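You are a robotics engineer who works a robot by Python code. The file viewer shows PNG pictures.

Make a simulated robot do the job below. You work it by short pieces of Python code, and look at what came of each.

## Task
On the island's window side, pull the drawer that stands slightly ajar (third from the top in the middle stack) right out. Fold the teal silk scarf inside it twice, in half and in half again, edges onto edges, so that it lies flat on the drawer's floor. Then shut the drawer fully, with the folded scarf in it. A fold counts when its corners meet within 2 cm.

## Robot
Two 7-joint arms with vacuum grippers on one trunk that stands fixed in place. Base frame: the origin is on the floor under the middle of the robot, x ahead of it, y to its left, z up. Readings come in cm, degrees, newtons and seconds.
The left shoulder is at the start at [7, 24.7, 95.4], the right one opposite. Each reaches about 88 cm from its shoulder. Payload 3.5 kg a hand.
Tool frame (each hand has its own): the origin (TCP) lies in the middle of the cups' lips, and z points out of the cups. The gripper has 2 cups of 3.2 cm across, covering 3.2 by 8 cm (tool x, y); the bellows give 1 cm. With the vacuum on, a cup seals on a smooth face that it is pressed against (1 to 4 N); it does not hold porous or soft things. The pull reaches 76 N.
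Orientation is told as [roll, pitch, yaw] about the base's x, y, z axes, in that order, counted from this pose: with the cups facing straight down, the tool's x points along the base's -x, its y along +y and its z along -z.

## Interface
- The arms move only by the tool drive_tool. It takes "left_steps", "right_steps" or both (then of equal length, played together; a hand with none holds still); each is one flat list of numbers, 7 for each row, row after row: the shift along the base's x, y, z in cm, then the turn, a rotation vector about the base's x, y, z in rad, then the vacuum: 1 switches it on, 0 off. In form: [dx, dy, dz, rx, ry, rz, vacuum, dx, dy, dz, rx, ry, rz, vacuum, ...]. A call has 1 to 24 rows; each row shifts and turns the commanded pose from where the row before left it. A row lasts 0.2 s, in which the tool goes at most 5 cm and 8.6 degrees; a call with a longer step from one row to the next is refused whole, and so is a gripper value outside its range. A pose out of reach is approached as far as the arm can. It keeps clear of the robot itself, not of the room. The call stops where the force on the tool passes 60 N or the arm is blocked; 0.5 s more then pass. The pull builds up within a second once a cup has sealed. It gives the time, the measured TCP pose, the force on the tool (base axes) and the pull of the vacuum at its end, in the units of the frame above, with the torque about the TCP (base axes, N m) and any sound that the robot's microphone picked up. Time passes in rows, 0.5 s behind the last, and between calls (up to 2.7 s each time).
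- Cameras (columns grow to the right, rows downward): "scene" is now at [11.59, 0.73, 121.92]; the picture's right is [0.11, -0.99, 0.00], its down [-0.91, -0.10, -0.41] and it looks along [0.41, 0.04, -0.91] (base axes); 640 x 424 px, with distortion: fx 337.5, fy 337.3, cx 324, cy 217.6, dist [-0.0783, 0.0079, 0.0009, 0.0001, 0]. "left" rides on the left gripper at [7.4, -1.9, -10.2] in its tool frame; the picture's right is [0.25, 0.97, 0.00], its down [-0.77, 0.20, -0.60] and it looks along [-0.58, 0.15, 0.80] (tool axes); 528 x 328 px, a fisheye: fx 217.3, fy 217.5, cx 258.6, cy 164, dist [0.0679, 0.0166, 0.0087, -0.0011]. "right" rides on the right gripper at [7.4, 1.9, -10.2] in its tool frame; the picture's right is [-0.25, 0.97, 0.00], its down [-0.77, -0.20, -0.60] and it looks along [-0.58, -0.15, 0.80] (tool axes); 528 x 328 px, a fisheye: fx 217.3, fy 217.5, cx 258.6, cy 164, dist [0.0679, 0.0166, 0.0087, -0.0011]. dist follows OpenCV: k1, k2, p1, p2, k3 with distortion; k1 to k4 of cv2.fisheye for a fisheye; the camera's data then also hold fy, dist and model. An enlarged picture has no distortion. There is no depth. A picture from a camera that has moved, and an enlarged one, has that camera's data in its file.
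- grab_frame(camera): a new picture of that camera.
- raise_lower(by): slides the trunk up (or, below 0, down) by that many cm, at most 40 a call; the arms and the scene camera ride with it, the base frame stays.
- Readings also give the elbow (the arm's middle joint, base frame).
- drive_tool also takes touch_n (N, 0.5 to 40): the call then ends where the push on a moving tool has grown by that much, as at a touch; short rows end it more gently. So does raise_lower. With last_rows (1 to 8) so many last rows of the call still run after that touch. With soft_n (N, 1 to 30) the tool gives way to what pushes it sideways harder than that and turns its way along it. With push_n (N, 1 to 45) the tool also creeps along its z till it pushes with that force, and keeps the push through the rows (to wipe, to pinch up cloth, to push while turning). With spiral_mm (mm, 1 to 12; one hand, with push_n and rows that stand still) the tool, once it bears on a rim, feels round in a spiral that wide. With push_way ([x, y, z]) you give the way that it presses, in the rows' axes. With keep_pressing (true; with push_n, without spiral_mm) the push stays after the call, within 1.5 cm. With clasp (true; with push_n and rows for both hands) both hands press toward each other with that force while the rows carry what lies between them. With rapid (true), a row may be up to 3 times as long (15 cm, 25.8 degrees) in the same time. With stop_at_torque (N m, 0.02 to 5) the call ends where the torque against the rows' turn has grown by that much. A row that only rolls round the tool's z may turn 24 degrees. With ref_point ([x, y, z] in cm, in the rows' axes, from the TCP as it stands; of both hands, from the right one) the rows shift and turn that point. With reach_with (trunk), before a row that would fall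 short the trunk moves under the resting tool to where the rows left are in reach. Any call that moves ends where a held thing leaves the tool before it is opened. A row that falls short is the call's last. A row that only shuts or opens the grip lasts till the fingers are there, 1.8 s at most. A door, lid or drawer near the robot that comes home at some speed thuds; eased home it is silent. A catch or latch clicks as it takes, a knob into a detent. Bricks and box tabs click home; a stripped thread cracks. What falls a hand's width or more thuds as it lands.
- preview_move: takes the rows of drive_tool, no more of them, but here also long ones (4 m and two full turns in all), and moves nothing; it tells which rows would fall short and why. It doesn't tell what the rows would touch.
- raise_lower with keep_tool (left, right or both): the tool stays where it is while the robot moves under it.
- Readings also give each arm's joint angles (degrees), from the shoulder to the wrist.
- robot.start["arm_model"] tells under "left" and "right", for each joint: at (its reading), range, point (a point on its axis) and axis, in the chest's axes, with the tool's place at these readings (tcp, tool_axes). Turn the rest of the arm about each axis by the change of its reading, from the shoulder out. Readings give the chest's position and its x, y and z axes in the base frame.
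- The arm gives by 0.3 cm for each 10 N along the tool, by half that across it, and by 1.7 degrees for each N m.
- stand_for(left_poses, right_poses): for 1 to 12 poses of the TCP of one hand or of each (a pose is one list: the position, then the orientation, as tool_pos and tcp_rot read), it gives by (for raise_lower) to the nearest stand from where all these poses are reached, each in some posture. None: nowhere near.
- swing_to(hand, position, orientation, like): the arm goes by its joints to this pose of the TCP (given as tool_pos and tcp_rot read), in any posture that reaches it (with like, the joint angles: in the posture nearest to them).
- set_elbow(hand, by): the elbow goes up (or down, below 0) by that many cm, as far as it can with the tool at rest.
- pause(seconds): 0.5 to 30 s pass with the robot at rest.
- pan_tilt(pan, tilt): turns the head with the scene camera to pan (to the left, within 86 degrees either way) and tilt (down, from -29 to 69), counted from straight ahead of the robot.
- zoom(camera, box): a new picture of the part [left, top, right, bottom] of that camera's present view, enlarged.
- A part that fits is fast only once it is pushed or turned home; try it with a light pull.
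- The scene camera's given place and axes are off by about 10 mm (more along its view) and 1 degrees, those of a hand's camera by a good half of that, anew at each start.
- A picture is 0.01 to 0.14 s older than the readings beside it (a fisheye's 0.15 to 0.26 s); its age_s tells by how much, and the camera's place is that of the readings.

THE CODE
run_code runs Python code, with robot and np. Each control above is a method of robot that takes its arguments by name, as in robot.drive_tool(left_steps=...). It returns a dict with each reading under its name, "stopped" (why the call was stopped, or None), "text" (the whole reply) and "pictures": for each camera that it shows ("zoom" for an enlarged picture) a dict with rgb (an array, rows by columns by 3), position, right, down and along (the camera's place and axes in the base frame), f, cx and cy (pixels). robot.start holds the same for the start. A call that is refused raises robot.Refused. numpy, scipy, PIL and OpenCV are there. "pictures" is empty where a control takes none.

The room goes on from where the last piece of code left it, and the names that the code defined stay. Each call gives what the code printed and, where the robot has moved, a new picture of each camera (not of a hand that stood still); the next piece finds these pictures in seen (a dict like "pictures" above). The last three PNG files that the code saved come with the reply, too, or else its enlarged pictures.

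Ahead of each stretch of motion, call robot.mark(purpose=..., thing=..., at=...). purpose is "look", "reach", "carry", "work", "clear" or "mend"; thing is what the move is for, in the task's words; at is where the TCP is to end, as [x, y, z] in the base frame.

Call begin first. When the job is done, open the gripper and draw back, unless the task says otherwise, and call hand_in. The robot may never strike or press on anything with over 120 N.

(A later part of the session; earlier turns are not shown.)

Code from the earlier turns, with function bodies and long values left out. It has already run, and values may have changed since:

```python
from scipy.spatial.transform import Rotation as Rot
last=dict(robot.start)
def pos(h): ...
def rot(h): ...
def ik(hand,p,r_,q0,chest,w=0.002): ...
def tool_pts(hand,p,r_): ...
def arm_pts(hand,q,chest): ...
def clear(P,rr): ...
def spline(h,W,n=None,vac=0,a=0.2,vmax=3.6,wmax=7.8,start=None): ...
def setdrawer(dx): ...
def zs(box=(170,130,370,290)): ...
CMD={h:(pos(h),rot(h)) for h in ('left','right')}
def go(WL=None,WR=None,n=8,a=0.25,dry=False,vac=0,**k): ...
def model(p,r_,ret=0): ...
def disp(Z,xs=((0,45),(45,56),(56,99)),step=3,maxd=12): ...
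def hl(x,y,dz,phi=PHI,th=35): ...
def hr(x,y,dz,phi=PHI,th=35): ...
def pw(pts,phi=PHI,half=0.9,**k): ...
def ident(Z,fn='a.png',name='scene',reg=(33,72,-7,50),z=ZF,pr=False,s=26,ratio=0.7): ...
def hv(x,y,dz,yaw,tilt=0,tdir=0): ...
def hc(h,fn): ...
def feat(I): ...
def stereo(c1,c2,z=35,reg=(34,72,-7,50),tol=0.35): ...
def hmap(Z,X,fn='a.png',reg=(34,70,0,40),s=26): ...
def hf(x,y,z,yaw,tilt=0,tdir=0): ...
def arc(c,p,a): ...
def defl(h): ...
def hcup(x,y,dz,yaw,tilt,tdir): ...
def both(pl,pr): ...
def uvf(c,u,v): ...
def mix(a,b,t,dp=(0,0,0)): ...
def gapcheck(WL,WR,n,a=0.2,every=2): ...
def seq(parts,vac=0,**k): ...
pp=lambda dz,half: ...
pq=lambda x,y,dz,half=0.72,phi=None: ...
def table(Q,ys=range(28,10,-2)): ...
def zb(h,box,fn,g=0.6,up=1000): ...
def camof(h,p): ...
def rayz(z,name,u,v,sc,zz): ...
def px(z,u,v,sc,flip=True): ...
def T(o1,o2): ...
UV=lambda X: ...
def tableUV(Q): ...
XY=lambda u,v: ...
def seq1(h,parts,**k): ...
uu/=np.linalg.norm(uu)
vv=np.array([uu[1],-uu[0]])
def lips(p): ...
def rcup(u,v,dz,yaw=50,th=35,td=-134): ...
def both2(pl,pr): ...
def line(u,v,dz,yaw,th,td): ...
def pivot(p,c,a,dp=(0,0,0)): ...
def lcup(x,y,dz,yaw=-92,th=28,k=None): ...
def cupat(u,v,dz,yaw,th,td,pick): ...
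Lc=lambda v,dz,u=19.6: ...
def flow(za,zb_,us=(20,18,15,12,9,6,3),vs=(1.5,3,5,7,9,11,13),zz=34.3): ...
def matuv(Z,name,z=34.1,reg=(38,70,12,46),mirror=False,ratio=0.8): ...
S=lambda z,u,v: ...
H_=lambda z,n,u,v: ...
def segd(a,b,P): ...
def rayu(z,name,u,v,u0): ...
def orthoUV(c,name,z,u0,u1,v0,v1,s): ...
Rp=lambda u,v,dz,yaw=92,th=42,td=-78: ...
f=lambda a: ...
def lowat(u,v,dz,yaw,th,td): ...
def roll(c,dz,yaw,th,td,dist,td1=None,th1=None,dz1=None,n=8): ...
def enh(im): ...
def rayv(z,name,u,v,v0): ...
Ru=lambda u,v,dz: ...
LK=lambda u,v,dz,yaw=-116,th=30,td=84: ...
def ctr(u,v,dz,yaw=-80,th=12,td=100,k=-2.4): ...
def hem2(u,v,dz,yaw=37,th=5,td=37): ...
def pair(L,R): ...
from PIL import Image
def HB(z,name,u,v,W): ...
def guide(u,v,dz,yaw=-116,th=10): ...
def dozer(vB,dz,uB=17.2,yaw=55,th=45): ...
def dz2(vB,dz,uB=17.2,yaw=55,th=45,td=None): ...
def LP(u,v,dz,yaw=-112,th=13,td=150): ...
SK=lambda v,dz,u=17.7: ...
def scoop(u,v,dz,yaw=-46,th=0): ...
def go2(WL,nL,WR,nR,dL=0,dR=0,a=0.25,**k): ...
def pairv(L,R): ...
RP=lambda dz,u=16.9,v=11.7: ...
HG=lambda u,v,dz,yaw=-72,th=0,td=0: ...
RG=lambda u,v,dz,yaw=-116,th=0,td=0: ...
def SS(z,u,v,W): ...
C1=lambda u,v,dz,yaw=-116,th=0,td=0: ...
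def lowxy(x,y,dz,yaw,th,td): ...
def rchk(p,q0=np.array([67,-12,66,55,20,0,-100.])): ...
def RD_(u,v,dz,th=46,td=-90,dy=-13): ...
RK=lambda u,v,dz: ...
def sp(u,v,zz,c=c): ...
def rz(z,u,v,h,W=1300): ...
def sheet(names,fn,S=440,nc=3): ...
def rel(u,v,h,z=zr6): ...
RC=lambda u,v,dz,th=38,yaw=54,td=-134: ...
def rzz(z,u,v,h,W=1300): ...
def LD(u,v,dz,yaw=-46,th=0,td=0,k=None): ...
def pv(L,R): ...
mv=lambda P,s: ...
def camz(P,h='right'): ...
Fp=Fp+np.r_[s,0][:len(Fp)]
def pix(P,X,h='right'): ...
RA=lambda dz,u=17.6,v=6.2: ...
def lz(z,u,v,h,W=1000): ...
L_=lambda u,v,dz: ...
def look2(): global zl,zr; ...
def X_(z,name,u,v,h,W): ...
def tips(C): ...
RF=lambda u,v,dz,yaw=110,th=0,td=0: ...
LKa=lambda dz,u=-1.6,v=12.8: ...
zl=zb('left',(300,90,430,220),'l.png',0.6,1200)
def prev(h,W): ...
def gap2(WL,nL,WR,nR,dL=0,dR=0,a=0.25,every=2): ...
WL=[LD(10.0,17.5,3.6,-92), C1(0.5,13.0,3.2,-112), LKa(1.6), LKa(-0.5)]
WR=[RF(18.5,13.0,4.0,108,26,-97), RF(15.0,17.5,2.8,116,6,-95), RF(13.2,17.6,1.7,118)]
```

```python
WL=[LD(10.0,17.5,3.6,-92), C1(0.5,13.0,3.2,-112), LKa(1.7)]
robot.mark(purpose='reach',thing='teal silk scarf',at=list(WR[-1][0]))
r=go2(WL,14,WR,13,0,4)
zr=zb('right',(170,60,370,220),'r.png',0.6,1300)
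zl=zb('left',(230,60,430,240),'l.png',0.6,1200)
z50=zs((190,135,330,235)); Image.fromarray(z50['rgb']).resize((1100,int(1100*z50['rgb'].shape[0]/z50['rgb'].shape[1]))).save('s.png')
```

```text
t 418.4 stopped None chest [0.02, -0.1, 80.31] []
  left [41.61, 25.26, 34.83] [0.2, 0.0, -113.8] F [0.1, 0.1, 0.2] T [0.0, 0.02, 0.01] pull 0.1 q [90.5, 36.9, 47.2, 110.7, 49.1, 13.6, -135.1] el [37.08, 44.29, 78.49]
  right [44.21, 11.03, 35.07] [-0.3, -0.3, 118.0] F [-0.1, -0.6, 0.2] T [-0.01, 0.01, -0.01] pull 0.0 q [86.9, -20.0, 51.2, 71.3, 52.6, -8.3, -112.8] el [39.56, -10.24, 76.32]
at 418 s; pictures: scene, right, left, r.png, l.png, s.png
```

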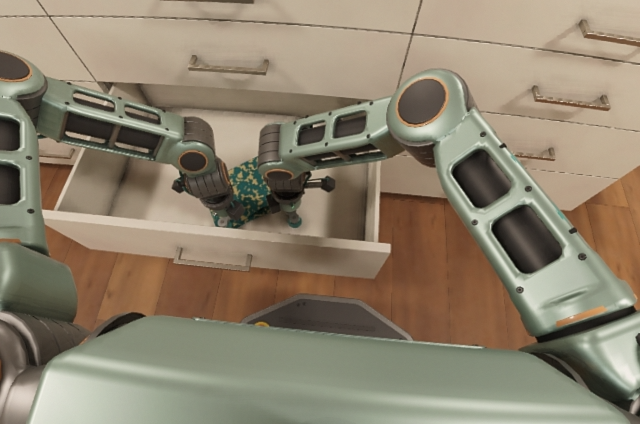

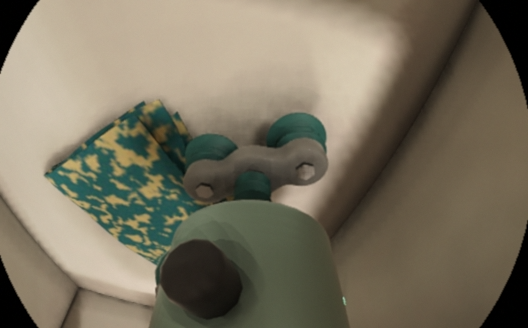

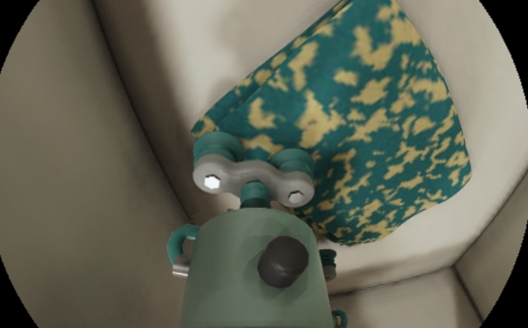

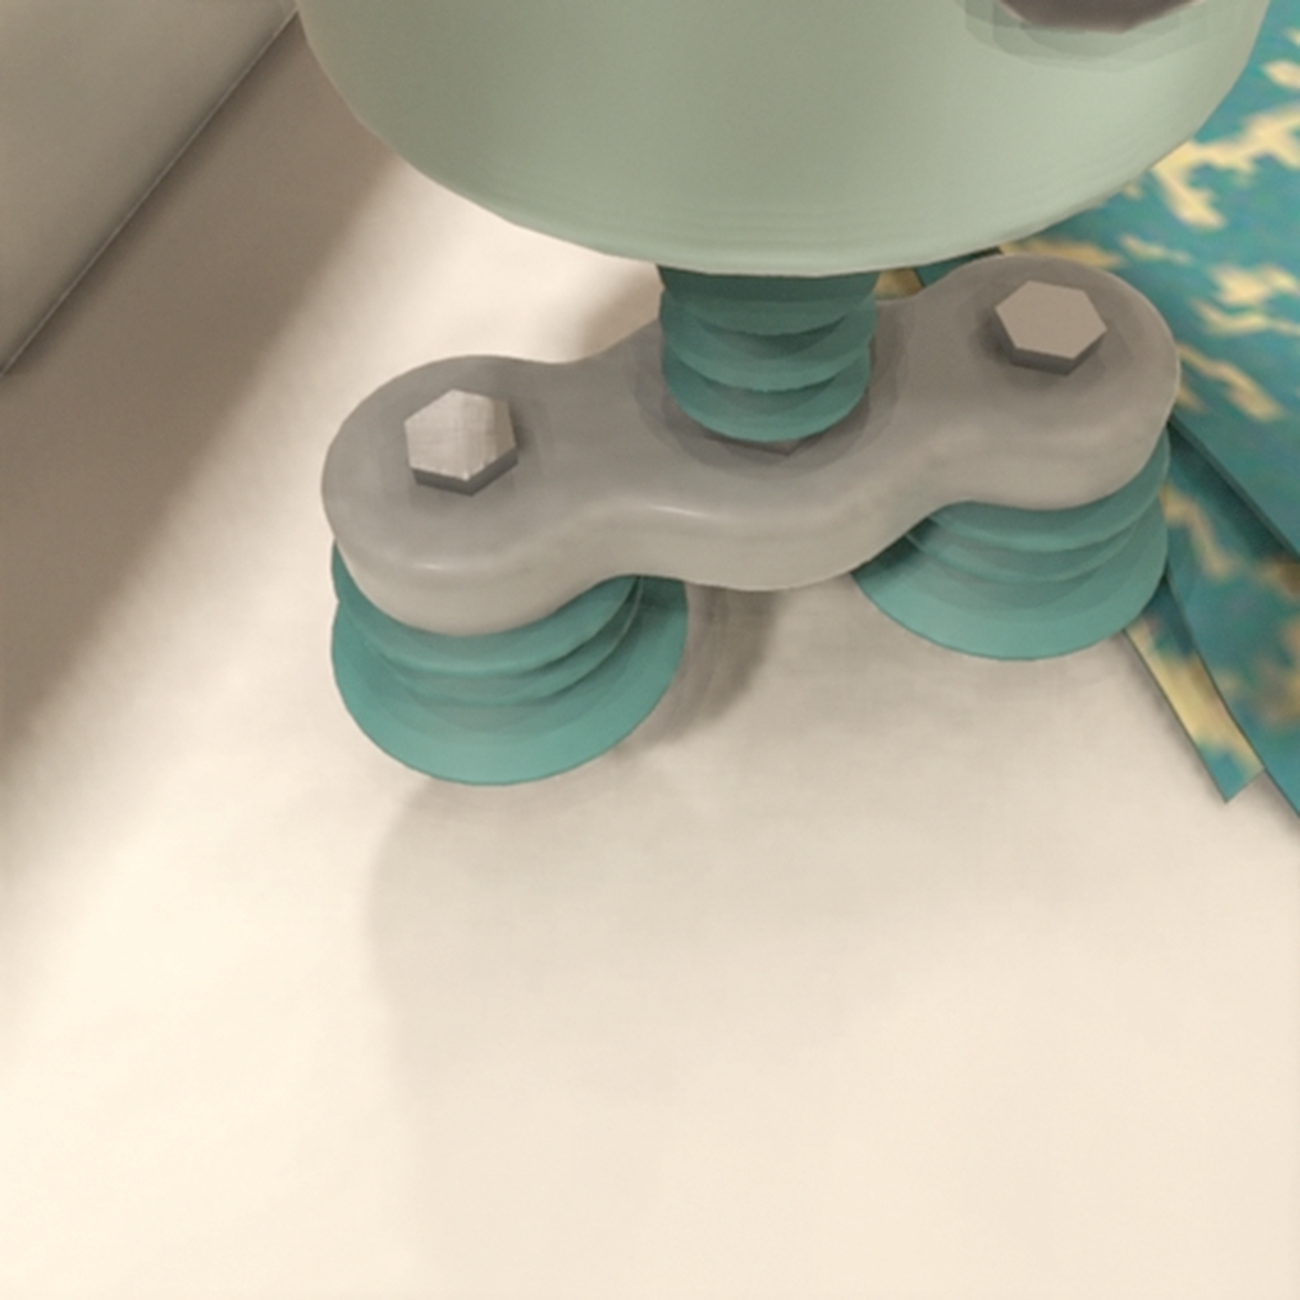

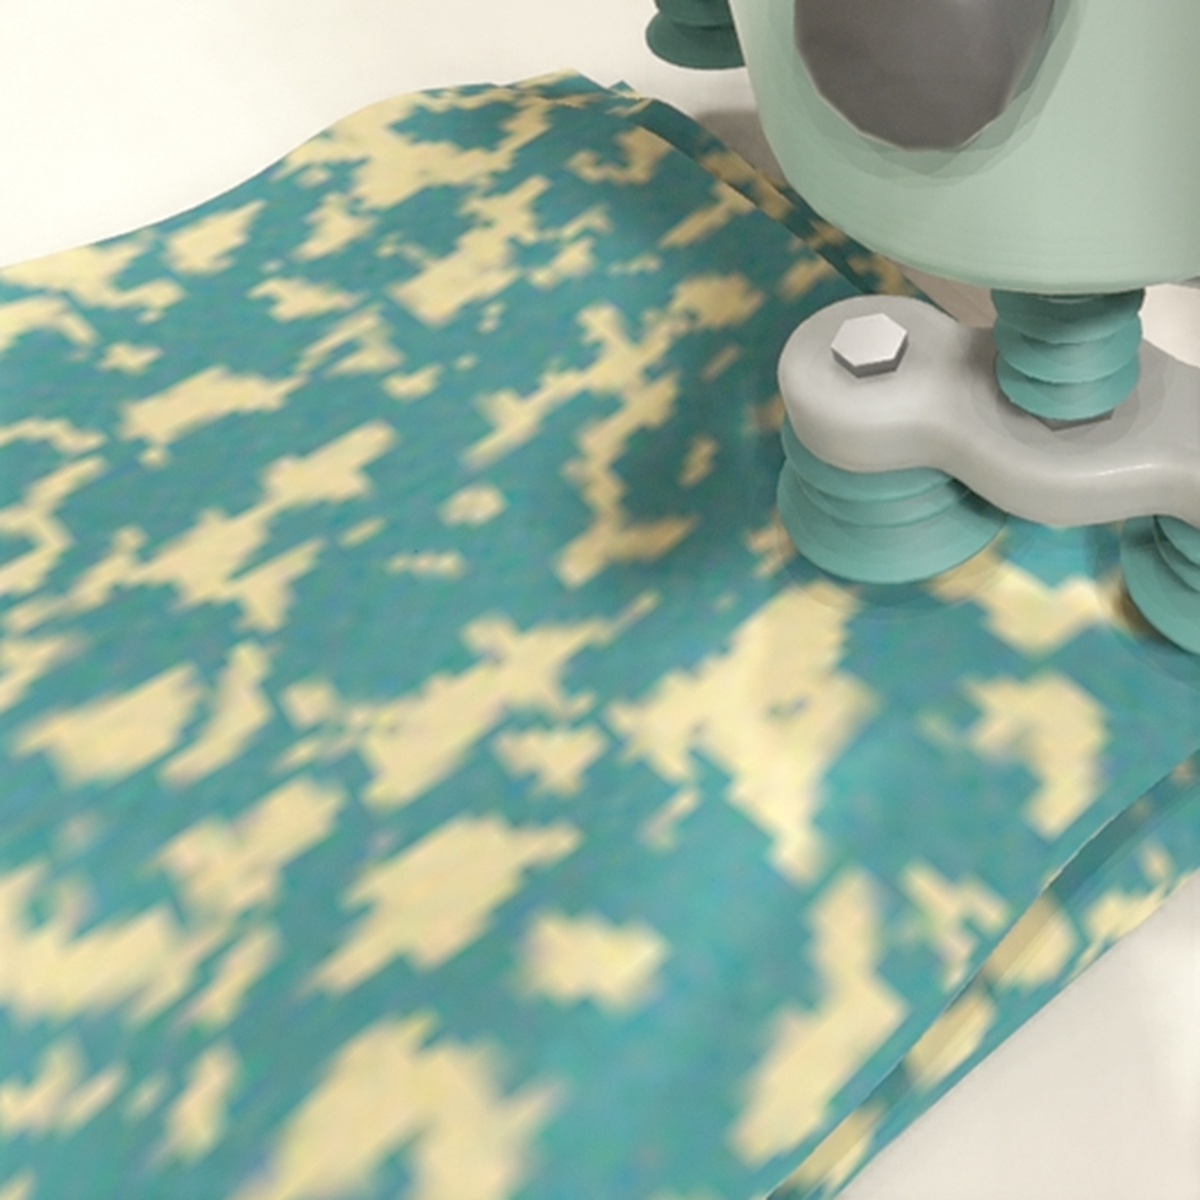

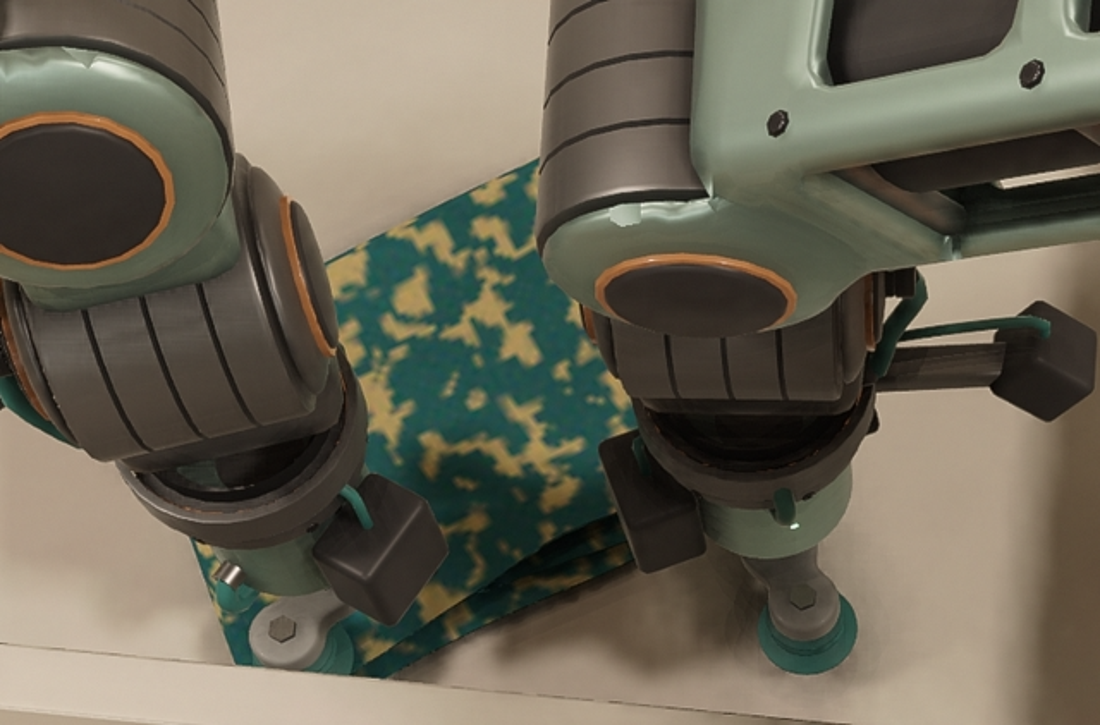

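```python
zr=zb('right',(125,80,245,200),'r.png',0.6,1300)
zk=zb('left',(170,80,270,180),'l.png',0.6,1200)
print(np.round([(zr['position'][:2]-Fp[:2])@uu,(zr['position'][:2]-Fp[:2])@vv,zr['position'][2]-33.3],1))
c=pos('right')+rot('right').apply([0,-2.4,0]); print(UV(c), UV(pos('right')+rot('right').apply([0,2.4,0])))
```

```text
[19.4 24.1 11.9]
[13.3 17.8  1.8] [12.  22.4  1.8]
at 418 s; pictures: r.png, l.png
```

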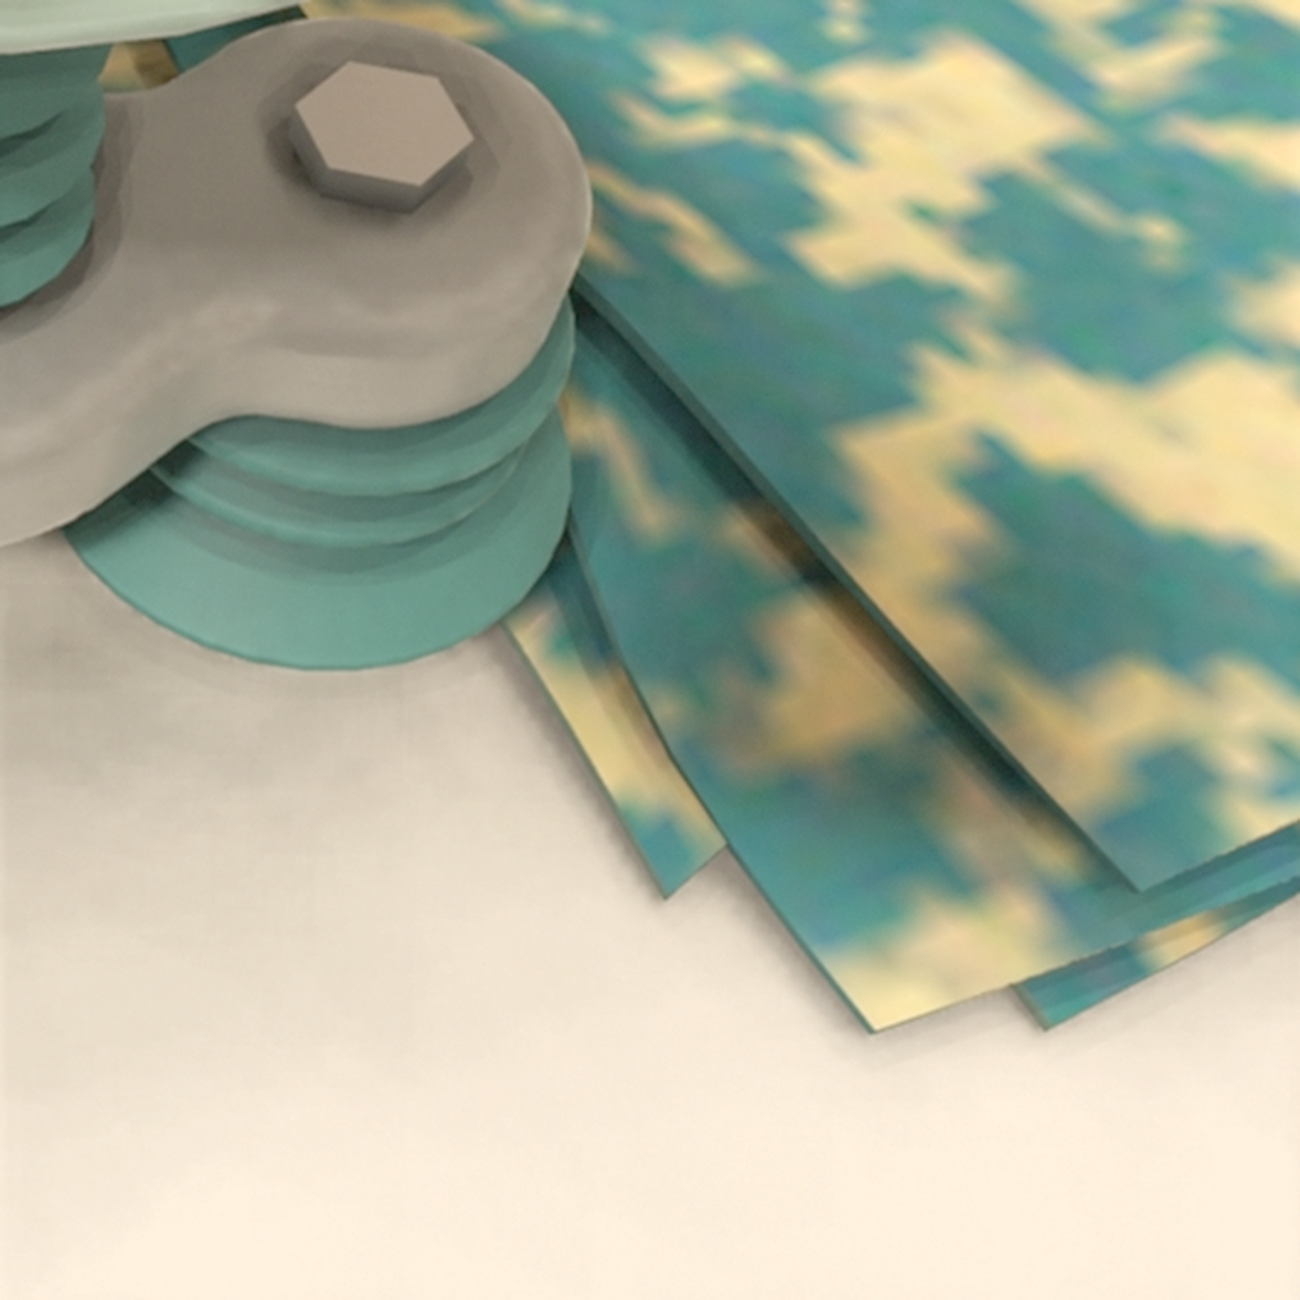

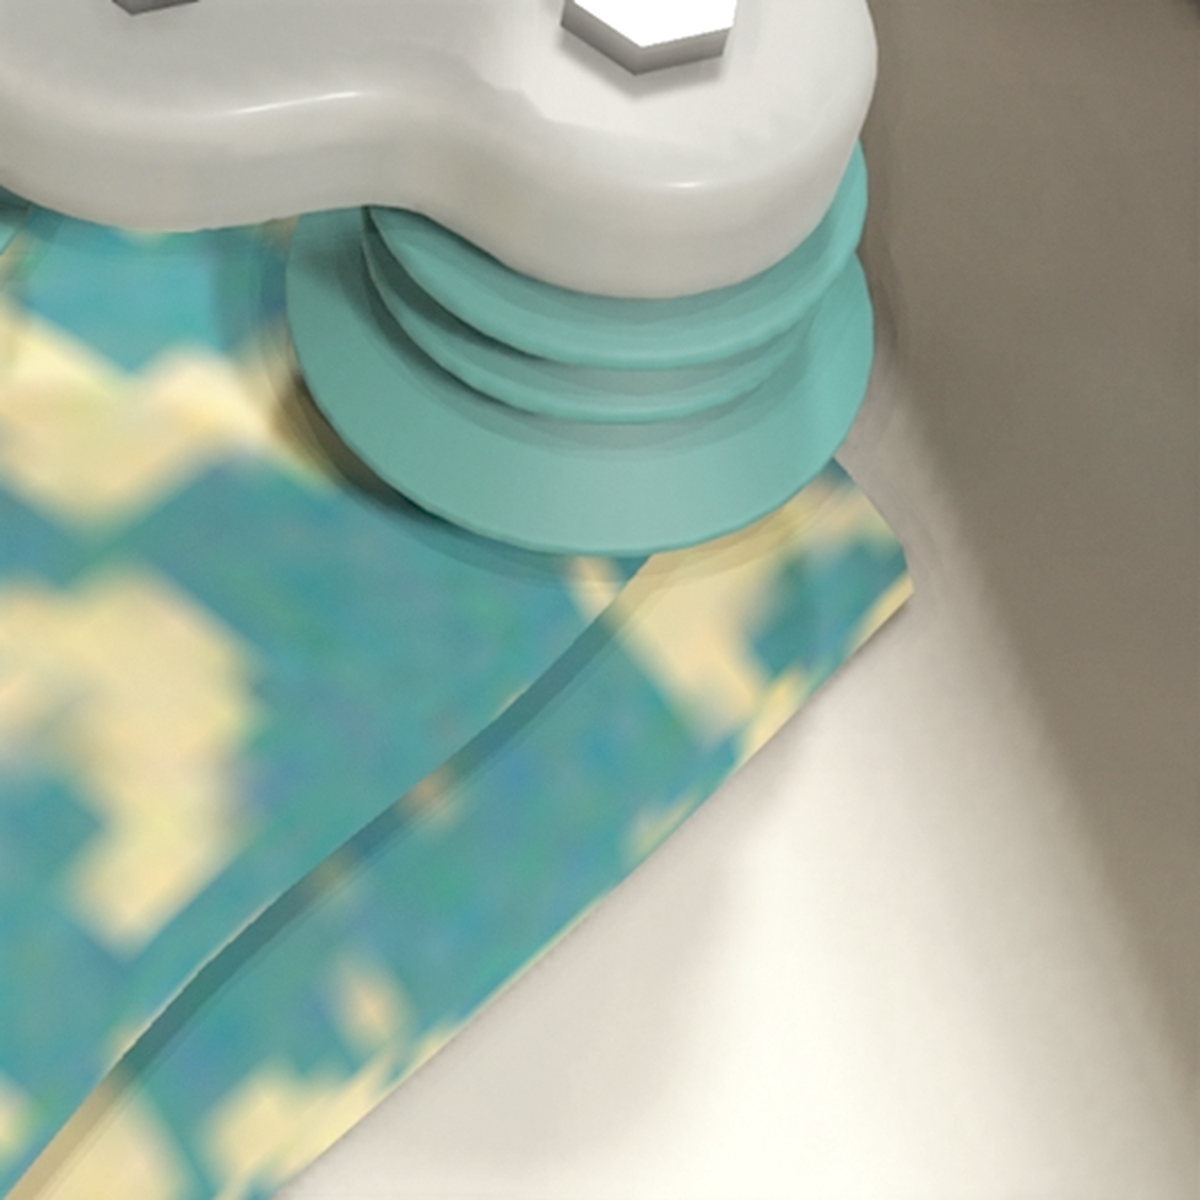

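```python
tips({'TR':X_(zr,'right',1140,890,0.6,1300),'BR':X_(zr,'right',873,1031,0.3,1300),'BL':X_(zr,'right',666,897,0.15,1300),'TL':X_(zr,'right',1045,1028,0.15,1300)})
print('BL hem',[rzz(zr,x,y,0.15) for x,y in ((666,897),(590,765),(503,622))])
for h in (0.4,0.8,1.2): print('BR',h,[rzz(zr,x,y,h) for x,y in ((727,847),(672,760),(620,650),(572,525))])
hl=pos('right')[2]-33.3
P=np.array([rzz(zr,x,y,hl) for x,y in ((66,528),(130,603),(220,653),(330,669),(440,652),(520,603),(566,530),(570,460))])
A=np.c_[2*P,np.ones(len(P))]; s=np.linalg.lstsq(A,(P**2).sum(1),rcond=None)[0]; print('cup',s[:2],np.sqrt(s[2]+s[0]**2+s[1]**2),hl)
print('K low',lz(zk,912,590,0.3,1200),'upper edge',lz(zk,650,555,1.0,1200),UV(pos('left')+rot('left').apply([0,-2.4,0])))
```

```text
TR [17.85 14.9   0.6 ]  BR [17.64 16.7   0.3 ]  BL [16.42 17.07  0.15]  TL [18.13 15.73  0.15]  
{'TR-BR': 1.84, 'TR-BL': 2.64, 'TR-TL': 0.98, 'BR-BL': 1.29, 'BR-TL': 1.09, 'BL-TL': 2.17}
BL hem [[16.42, 17.07], [15.52, 16.86], [14.44, 16.64]]
BR 0.4 [[16.41, 16.67], [15.81, 16.55], [15.06, 16.28], [14.17, 15.89]]
BR 0.8 [[16.47, 16.92], [15.9, 16.8], [15.17, 16.54], [14.32, 16.16]]
BR 1.2 [[16.54, 17.16], [15.98, 17.05], [15.29, 16.8], [14.46, 16.44]]
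cup [13.34 17.83] 1.6238795494449847 1.7700000000000031
K low [-3.67, 13.42] upper edge [-2.46, 12.33] [-1.7 13.   1.5]
at 418 s; pictures: none, as the robot has not moved
```

```python
RB=lambda u,v,dz,yaw=118: RF(u,v,dz,yaw)
robot.mark(purpose='work',thing='teal silk scarf',at=list(RB(12.9,17.48,-0.9)[0]))
r=go2([LKa(-0.6)],6,[RB(12.9,17.55,0.6),RB(12.9,17.48,-0.9)],7,0,1)
zr=zb('right',(125,80,245,200),'r.png',0.6,1300)
print(UV(pos('right')+rot('right').apply([0,-2.4,0])))
```

```text
t 420.2 stopped None chest [0.04, -0.01, 80.24] []
  left [41.55, 25.19, 32.73] [0.2, 0.0, -113.8] F [-1.1, 0.7, 5.8] T [-0.03, 0.0, 0.03] pull 0.1 q [87.8, 35.8, 46.2, 107.9, 46.6, 14.4, -136.7] el [37.45, 43.94, 76.87]
  right [44.13, 11.28, 32.63] [-0.4, -0.4, 117.9] F [-1.0, -1.8, 3.2] T [0.0, 0.02, 0.01] pull 0.0 q [83.7, -21.7, 48.6, 67.3, 50.9, -8.3, -113.8] el [39.09, -9.37, 74.83]
[13.  17.7 -0.7]
at 420 s; pictures: scene, right, left, r.png
```

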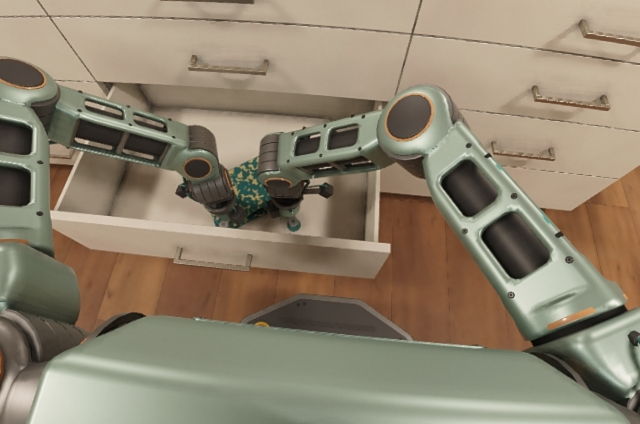

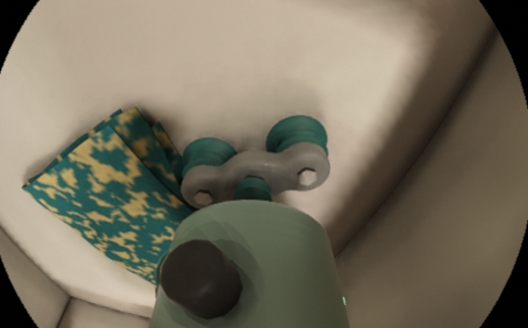

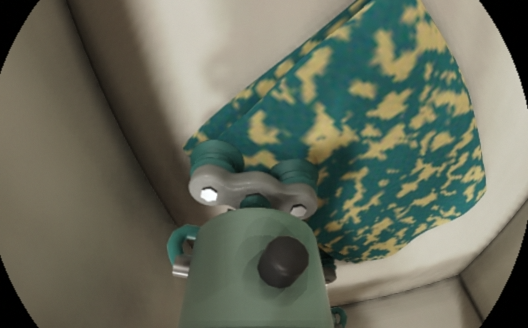

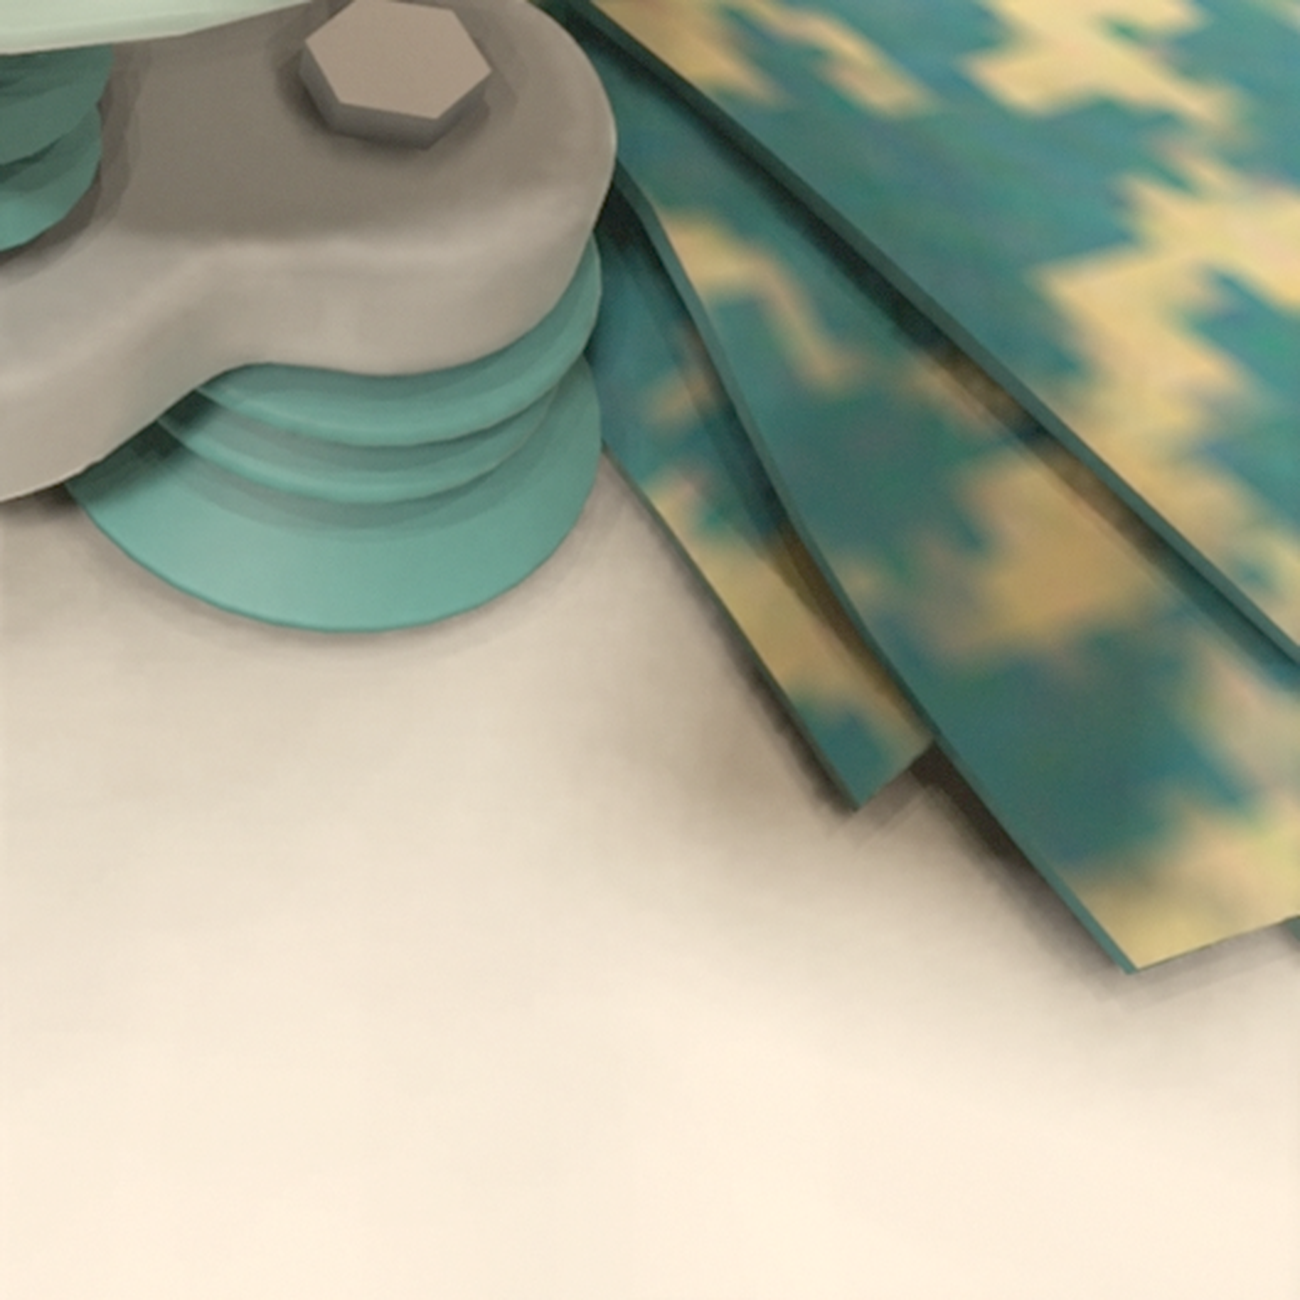

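```python
robot.mark(purpose='work',thing='teal silk scarf',at=list(RB(14.0,17.45,-1.1)[0]))
r=go(None,[RB(13.0,17.48,-1.1),RB(14.0,17.45,-1.1)],n=6)
zr=zb('right',(105,80,235,210),'r.png',0.6,1300)
print(UV(pos('right')+rot('right').apply([0,-2.4,0])))
```

```text
t 421.7 stopped None chest [0.02, -0.01, 80.23] []
  right [44.8, 10.81, 32.37] [-0.4, -0.4, 118.0] F [-1.0, 1.6, 5.5] T [-0.04, -0.01, 0.05] pull 0.1 q [83.6, -21.2, 47.8, 66.6, 50.1, -8.9, -114.6] el [38.98, -9.59, 74.61]
[13.8 17.5 -0.9]
at 422 s; pictures: scene, right, r.png
```

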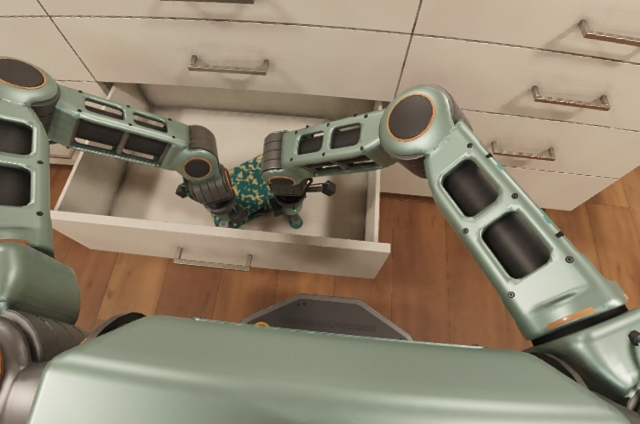

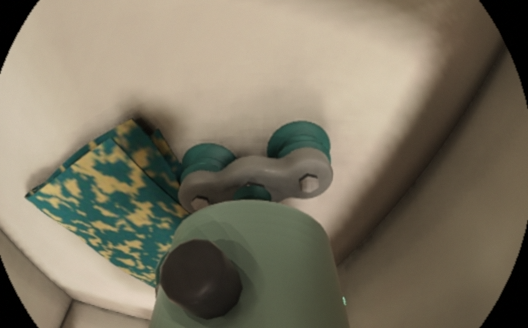

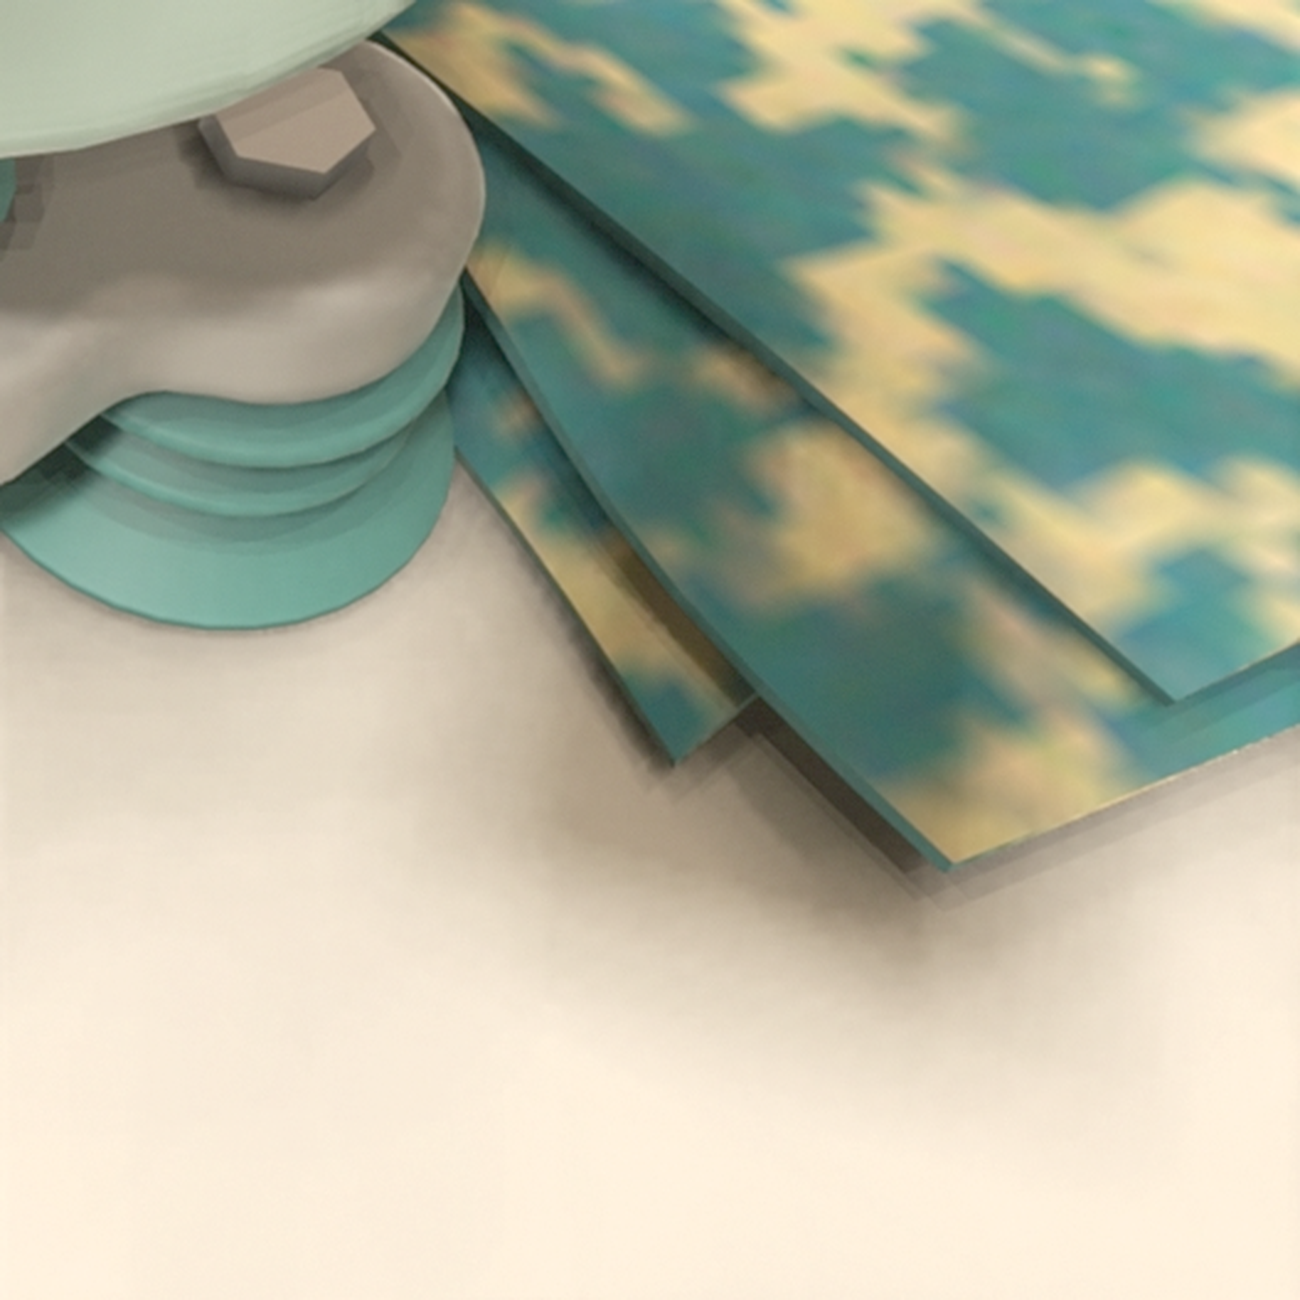

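```python
for h in (0.3,0.6): tips({'TR':X_(zr,'right',1175,703,h+0.3,1300),'BR':X_(zr,'right',952,868,h,1300),'BL':X_(zr,'right',675,765,0.2,1300)})
zl=zb('left',(280,180,400,290),'l.png',0.6,1200)
zr2=zb('right',(10,100,200,290),'r2.png',0.6,1300)
```

```text
TR [18.27 14.52  0.6 ]  BR [18.3  16.14  0.3 ]  BL [17.11 16.88  0.2 ]  
{'TR-BR': 1.64, 'TR-BL': 2.66, 'BR-BL': 1.4}
TR [18.29 14.83  0.9 ]  BR [18.31 16.38  0.6 ]  BL [17.11 16.88  0.2 ]  
{'TR-BR': 1.58, 'TR-BL': 2.46, 'BR-BL': 1.36}
at 422 s; pictures: l.png, r2.png
```

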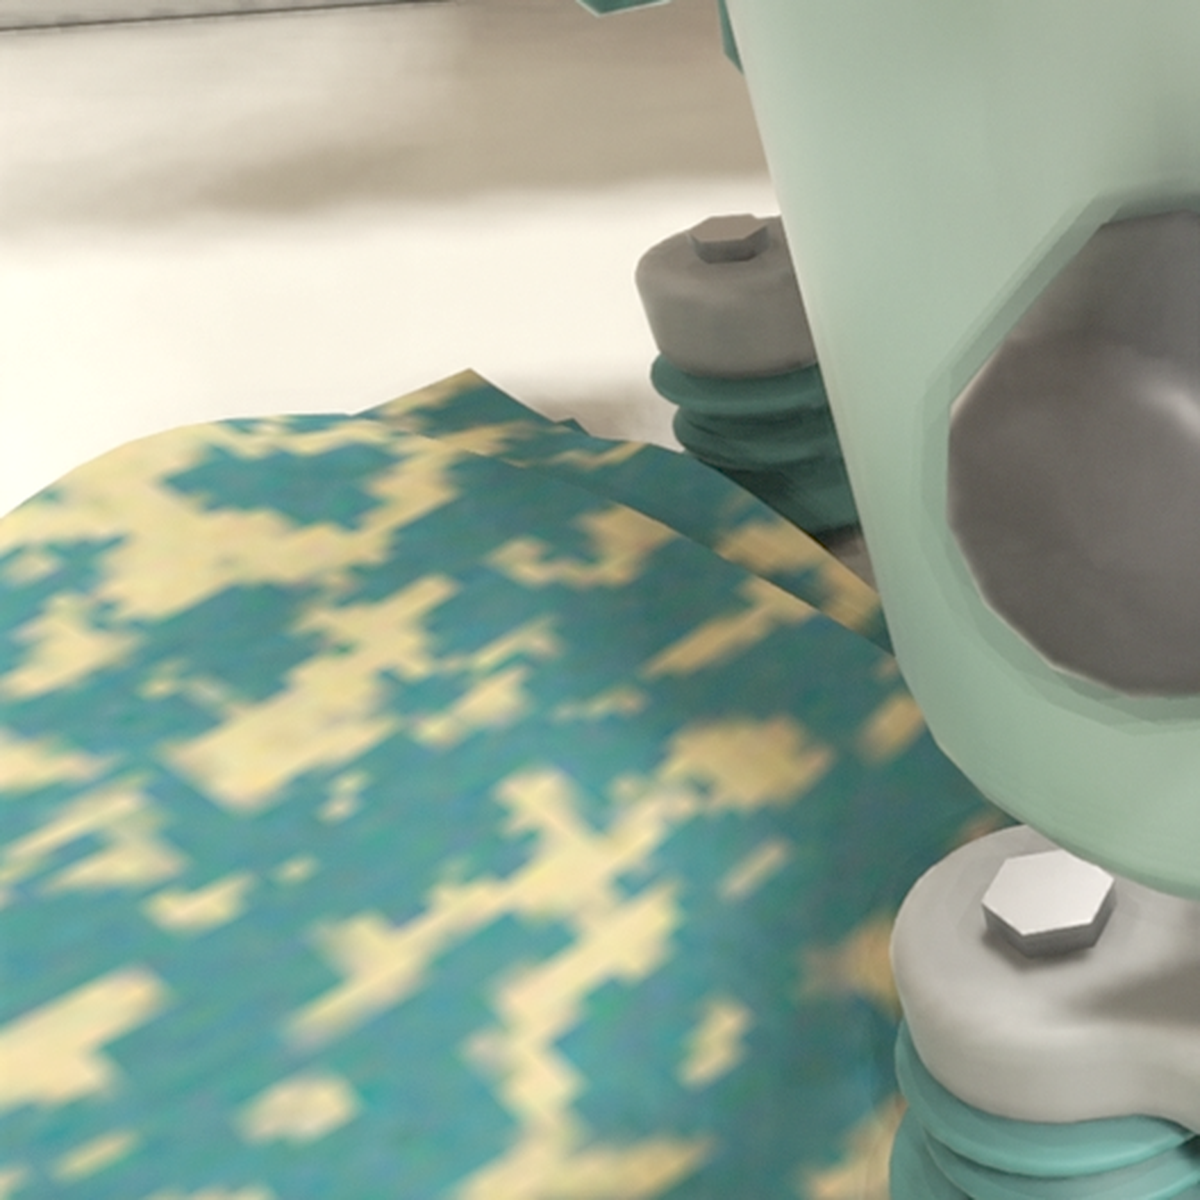

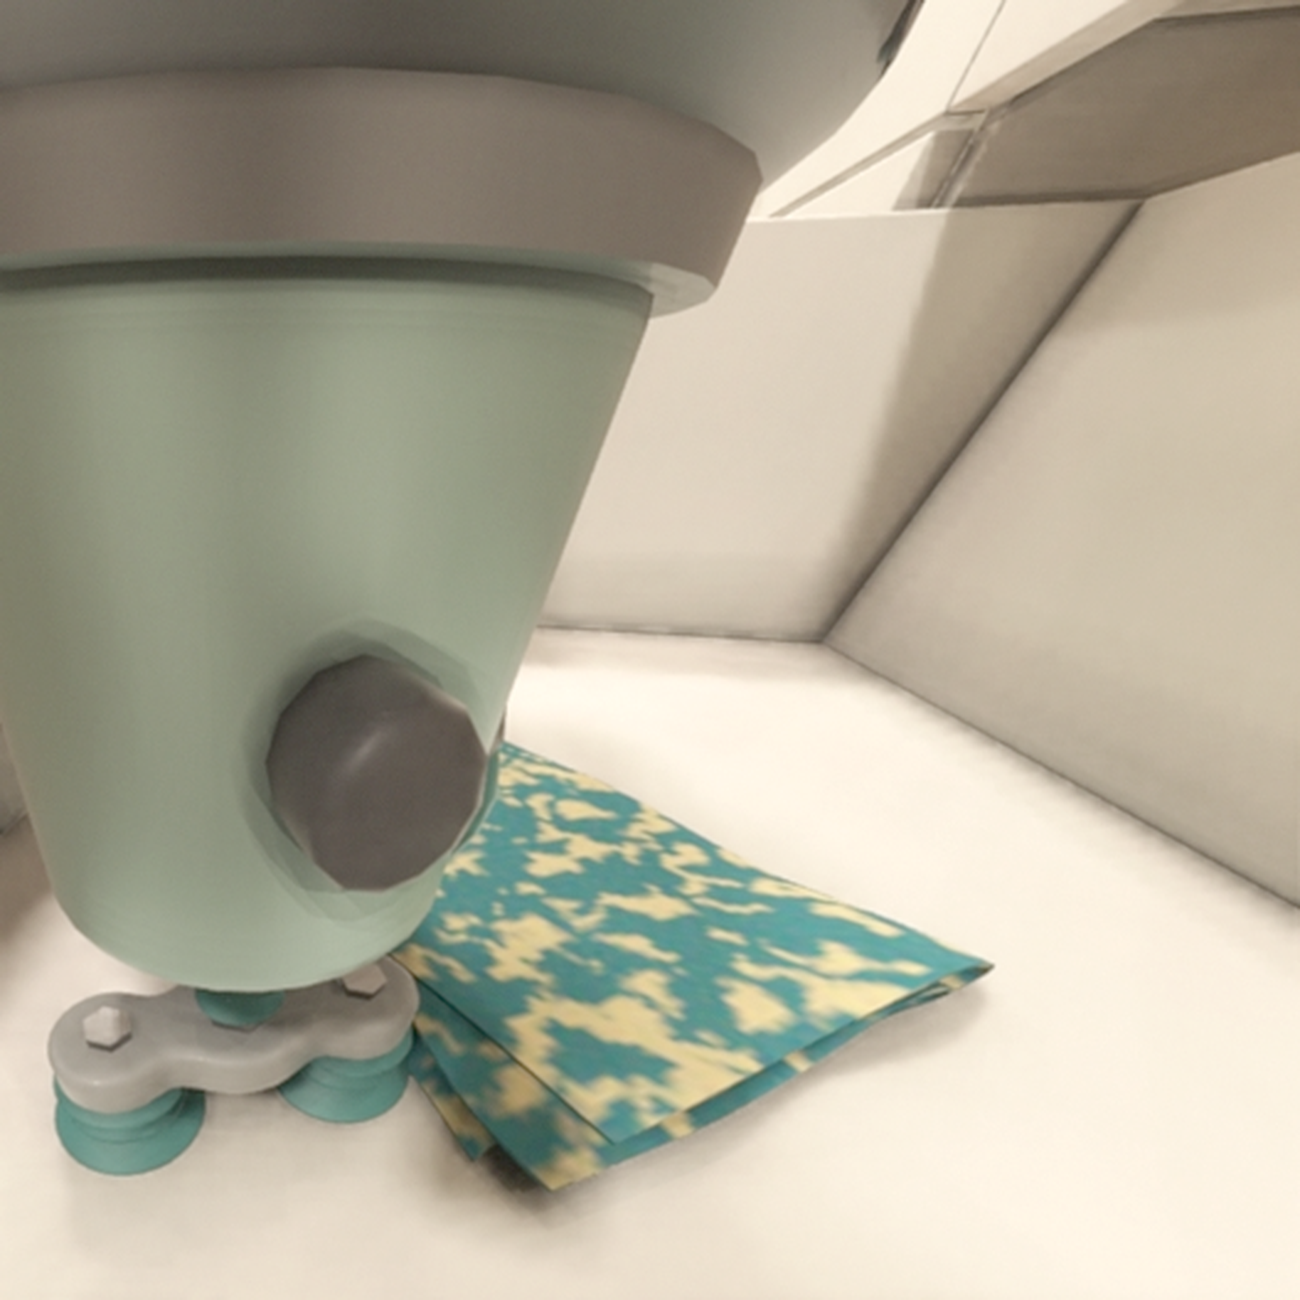

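```python
r=go(None,[RB(14.9,17.42,-1.1)],n=5)
zr=zb('right',(105,80,235,210),'r.png',0.6,1300)
print(UV(pos('right')+rot('right').apply([0,-2.4,0])))
zl=zb('left',(280,180,400,290),'l.png',0.6,1200)
zk=zb('left',(160,90,300,230),'k.png',0.6,1000)
```

```text
t 422.9 stopped None chest [0.02, -0.01, 80.23] []
  right [45.46, 10.29, 32.43] [-0.3, -0.3, 118.1] F [-1.4, 1.9, 5.5] T [-0.02, -0.05, -0.02] pull 0.0 q [83.9, -20.6, 47.4, 66.3, 49.7, -9.5, -115.4] el [39.12, -10.13, 75.05]
[14.7 17.4 -0.9]
at 423 s; pictures: scene, right, r.png, l.png, k.png
```

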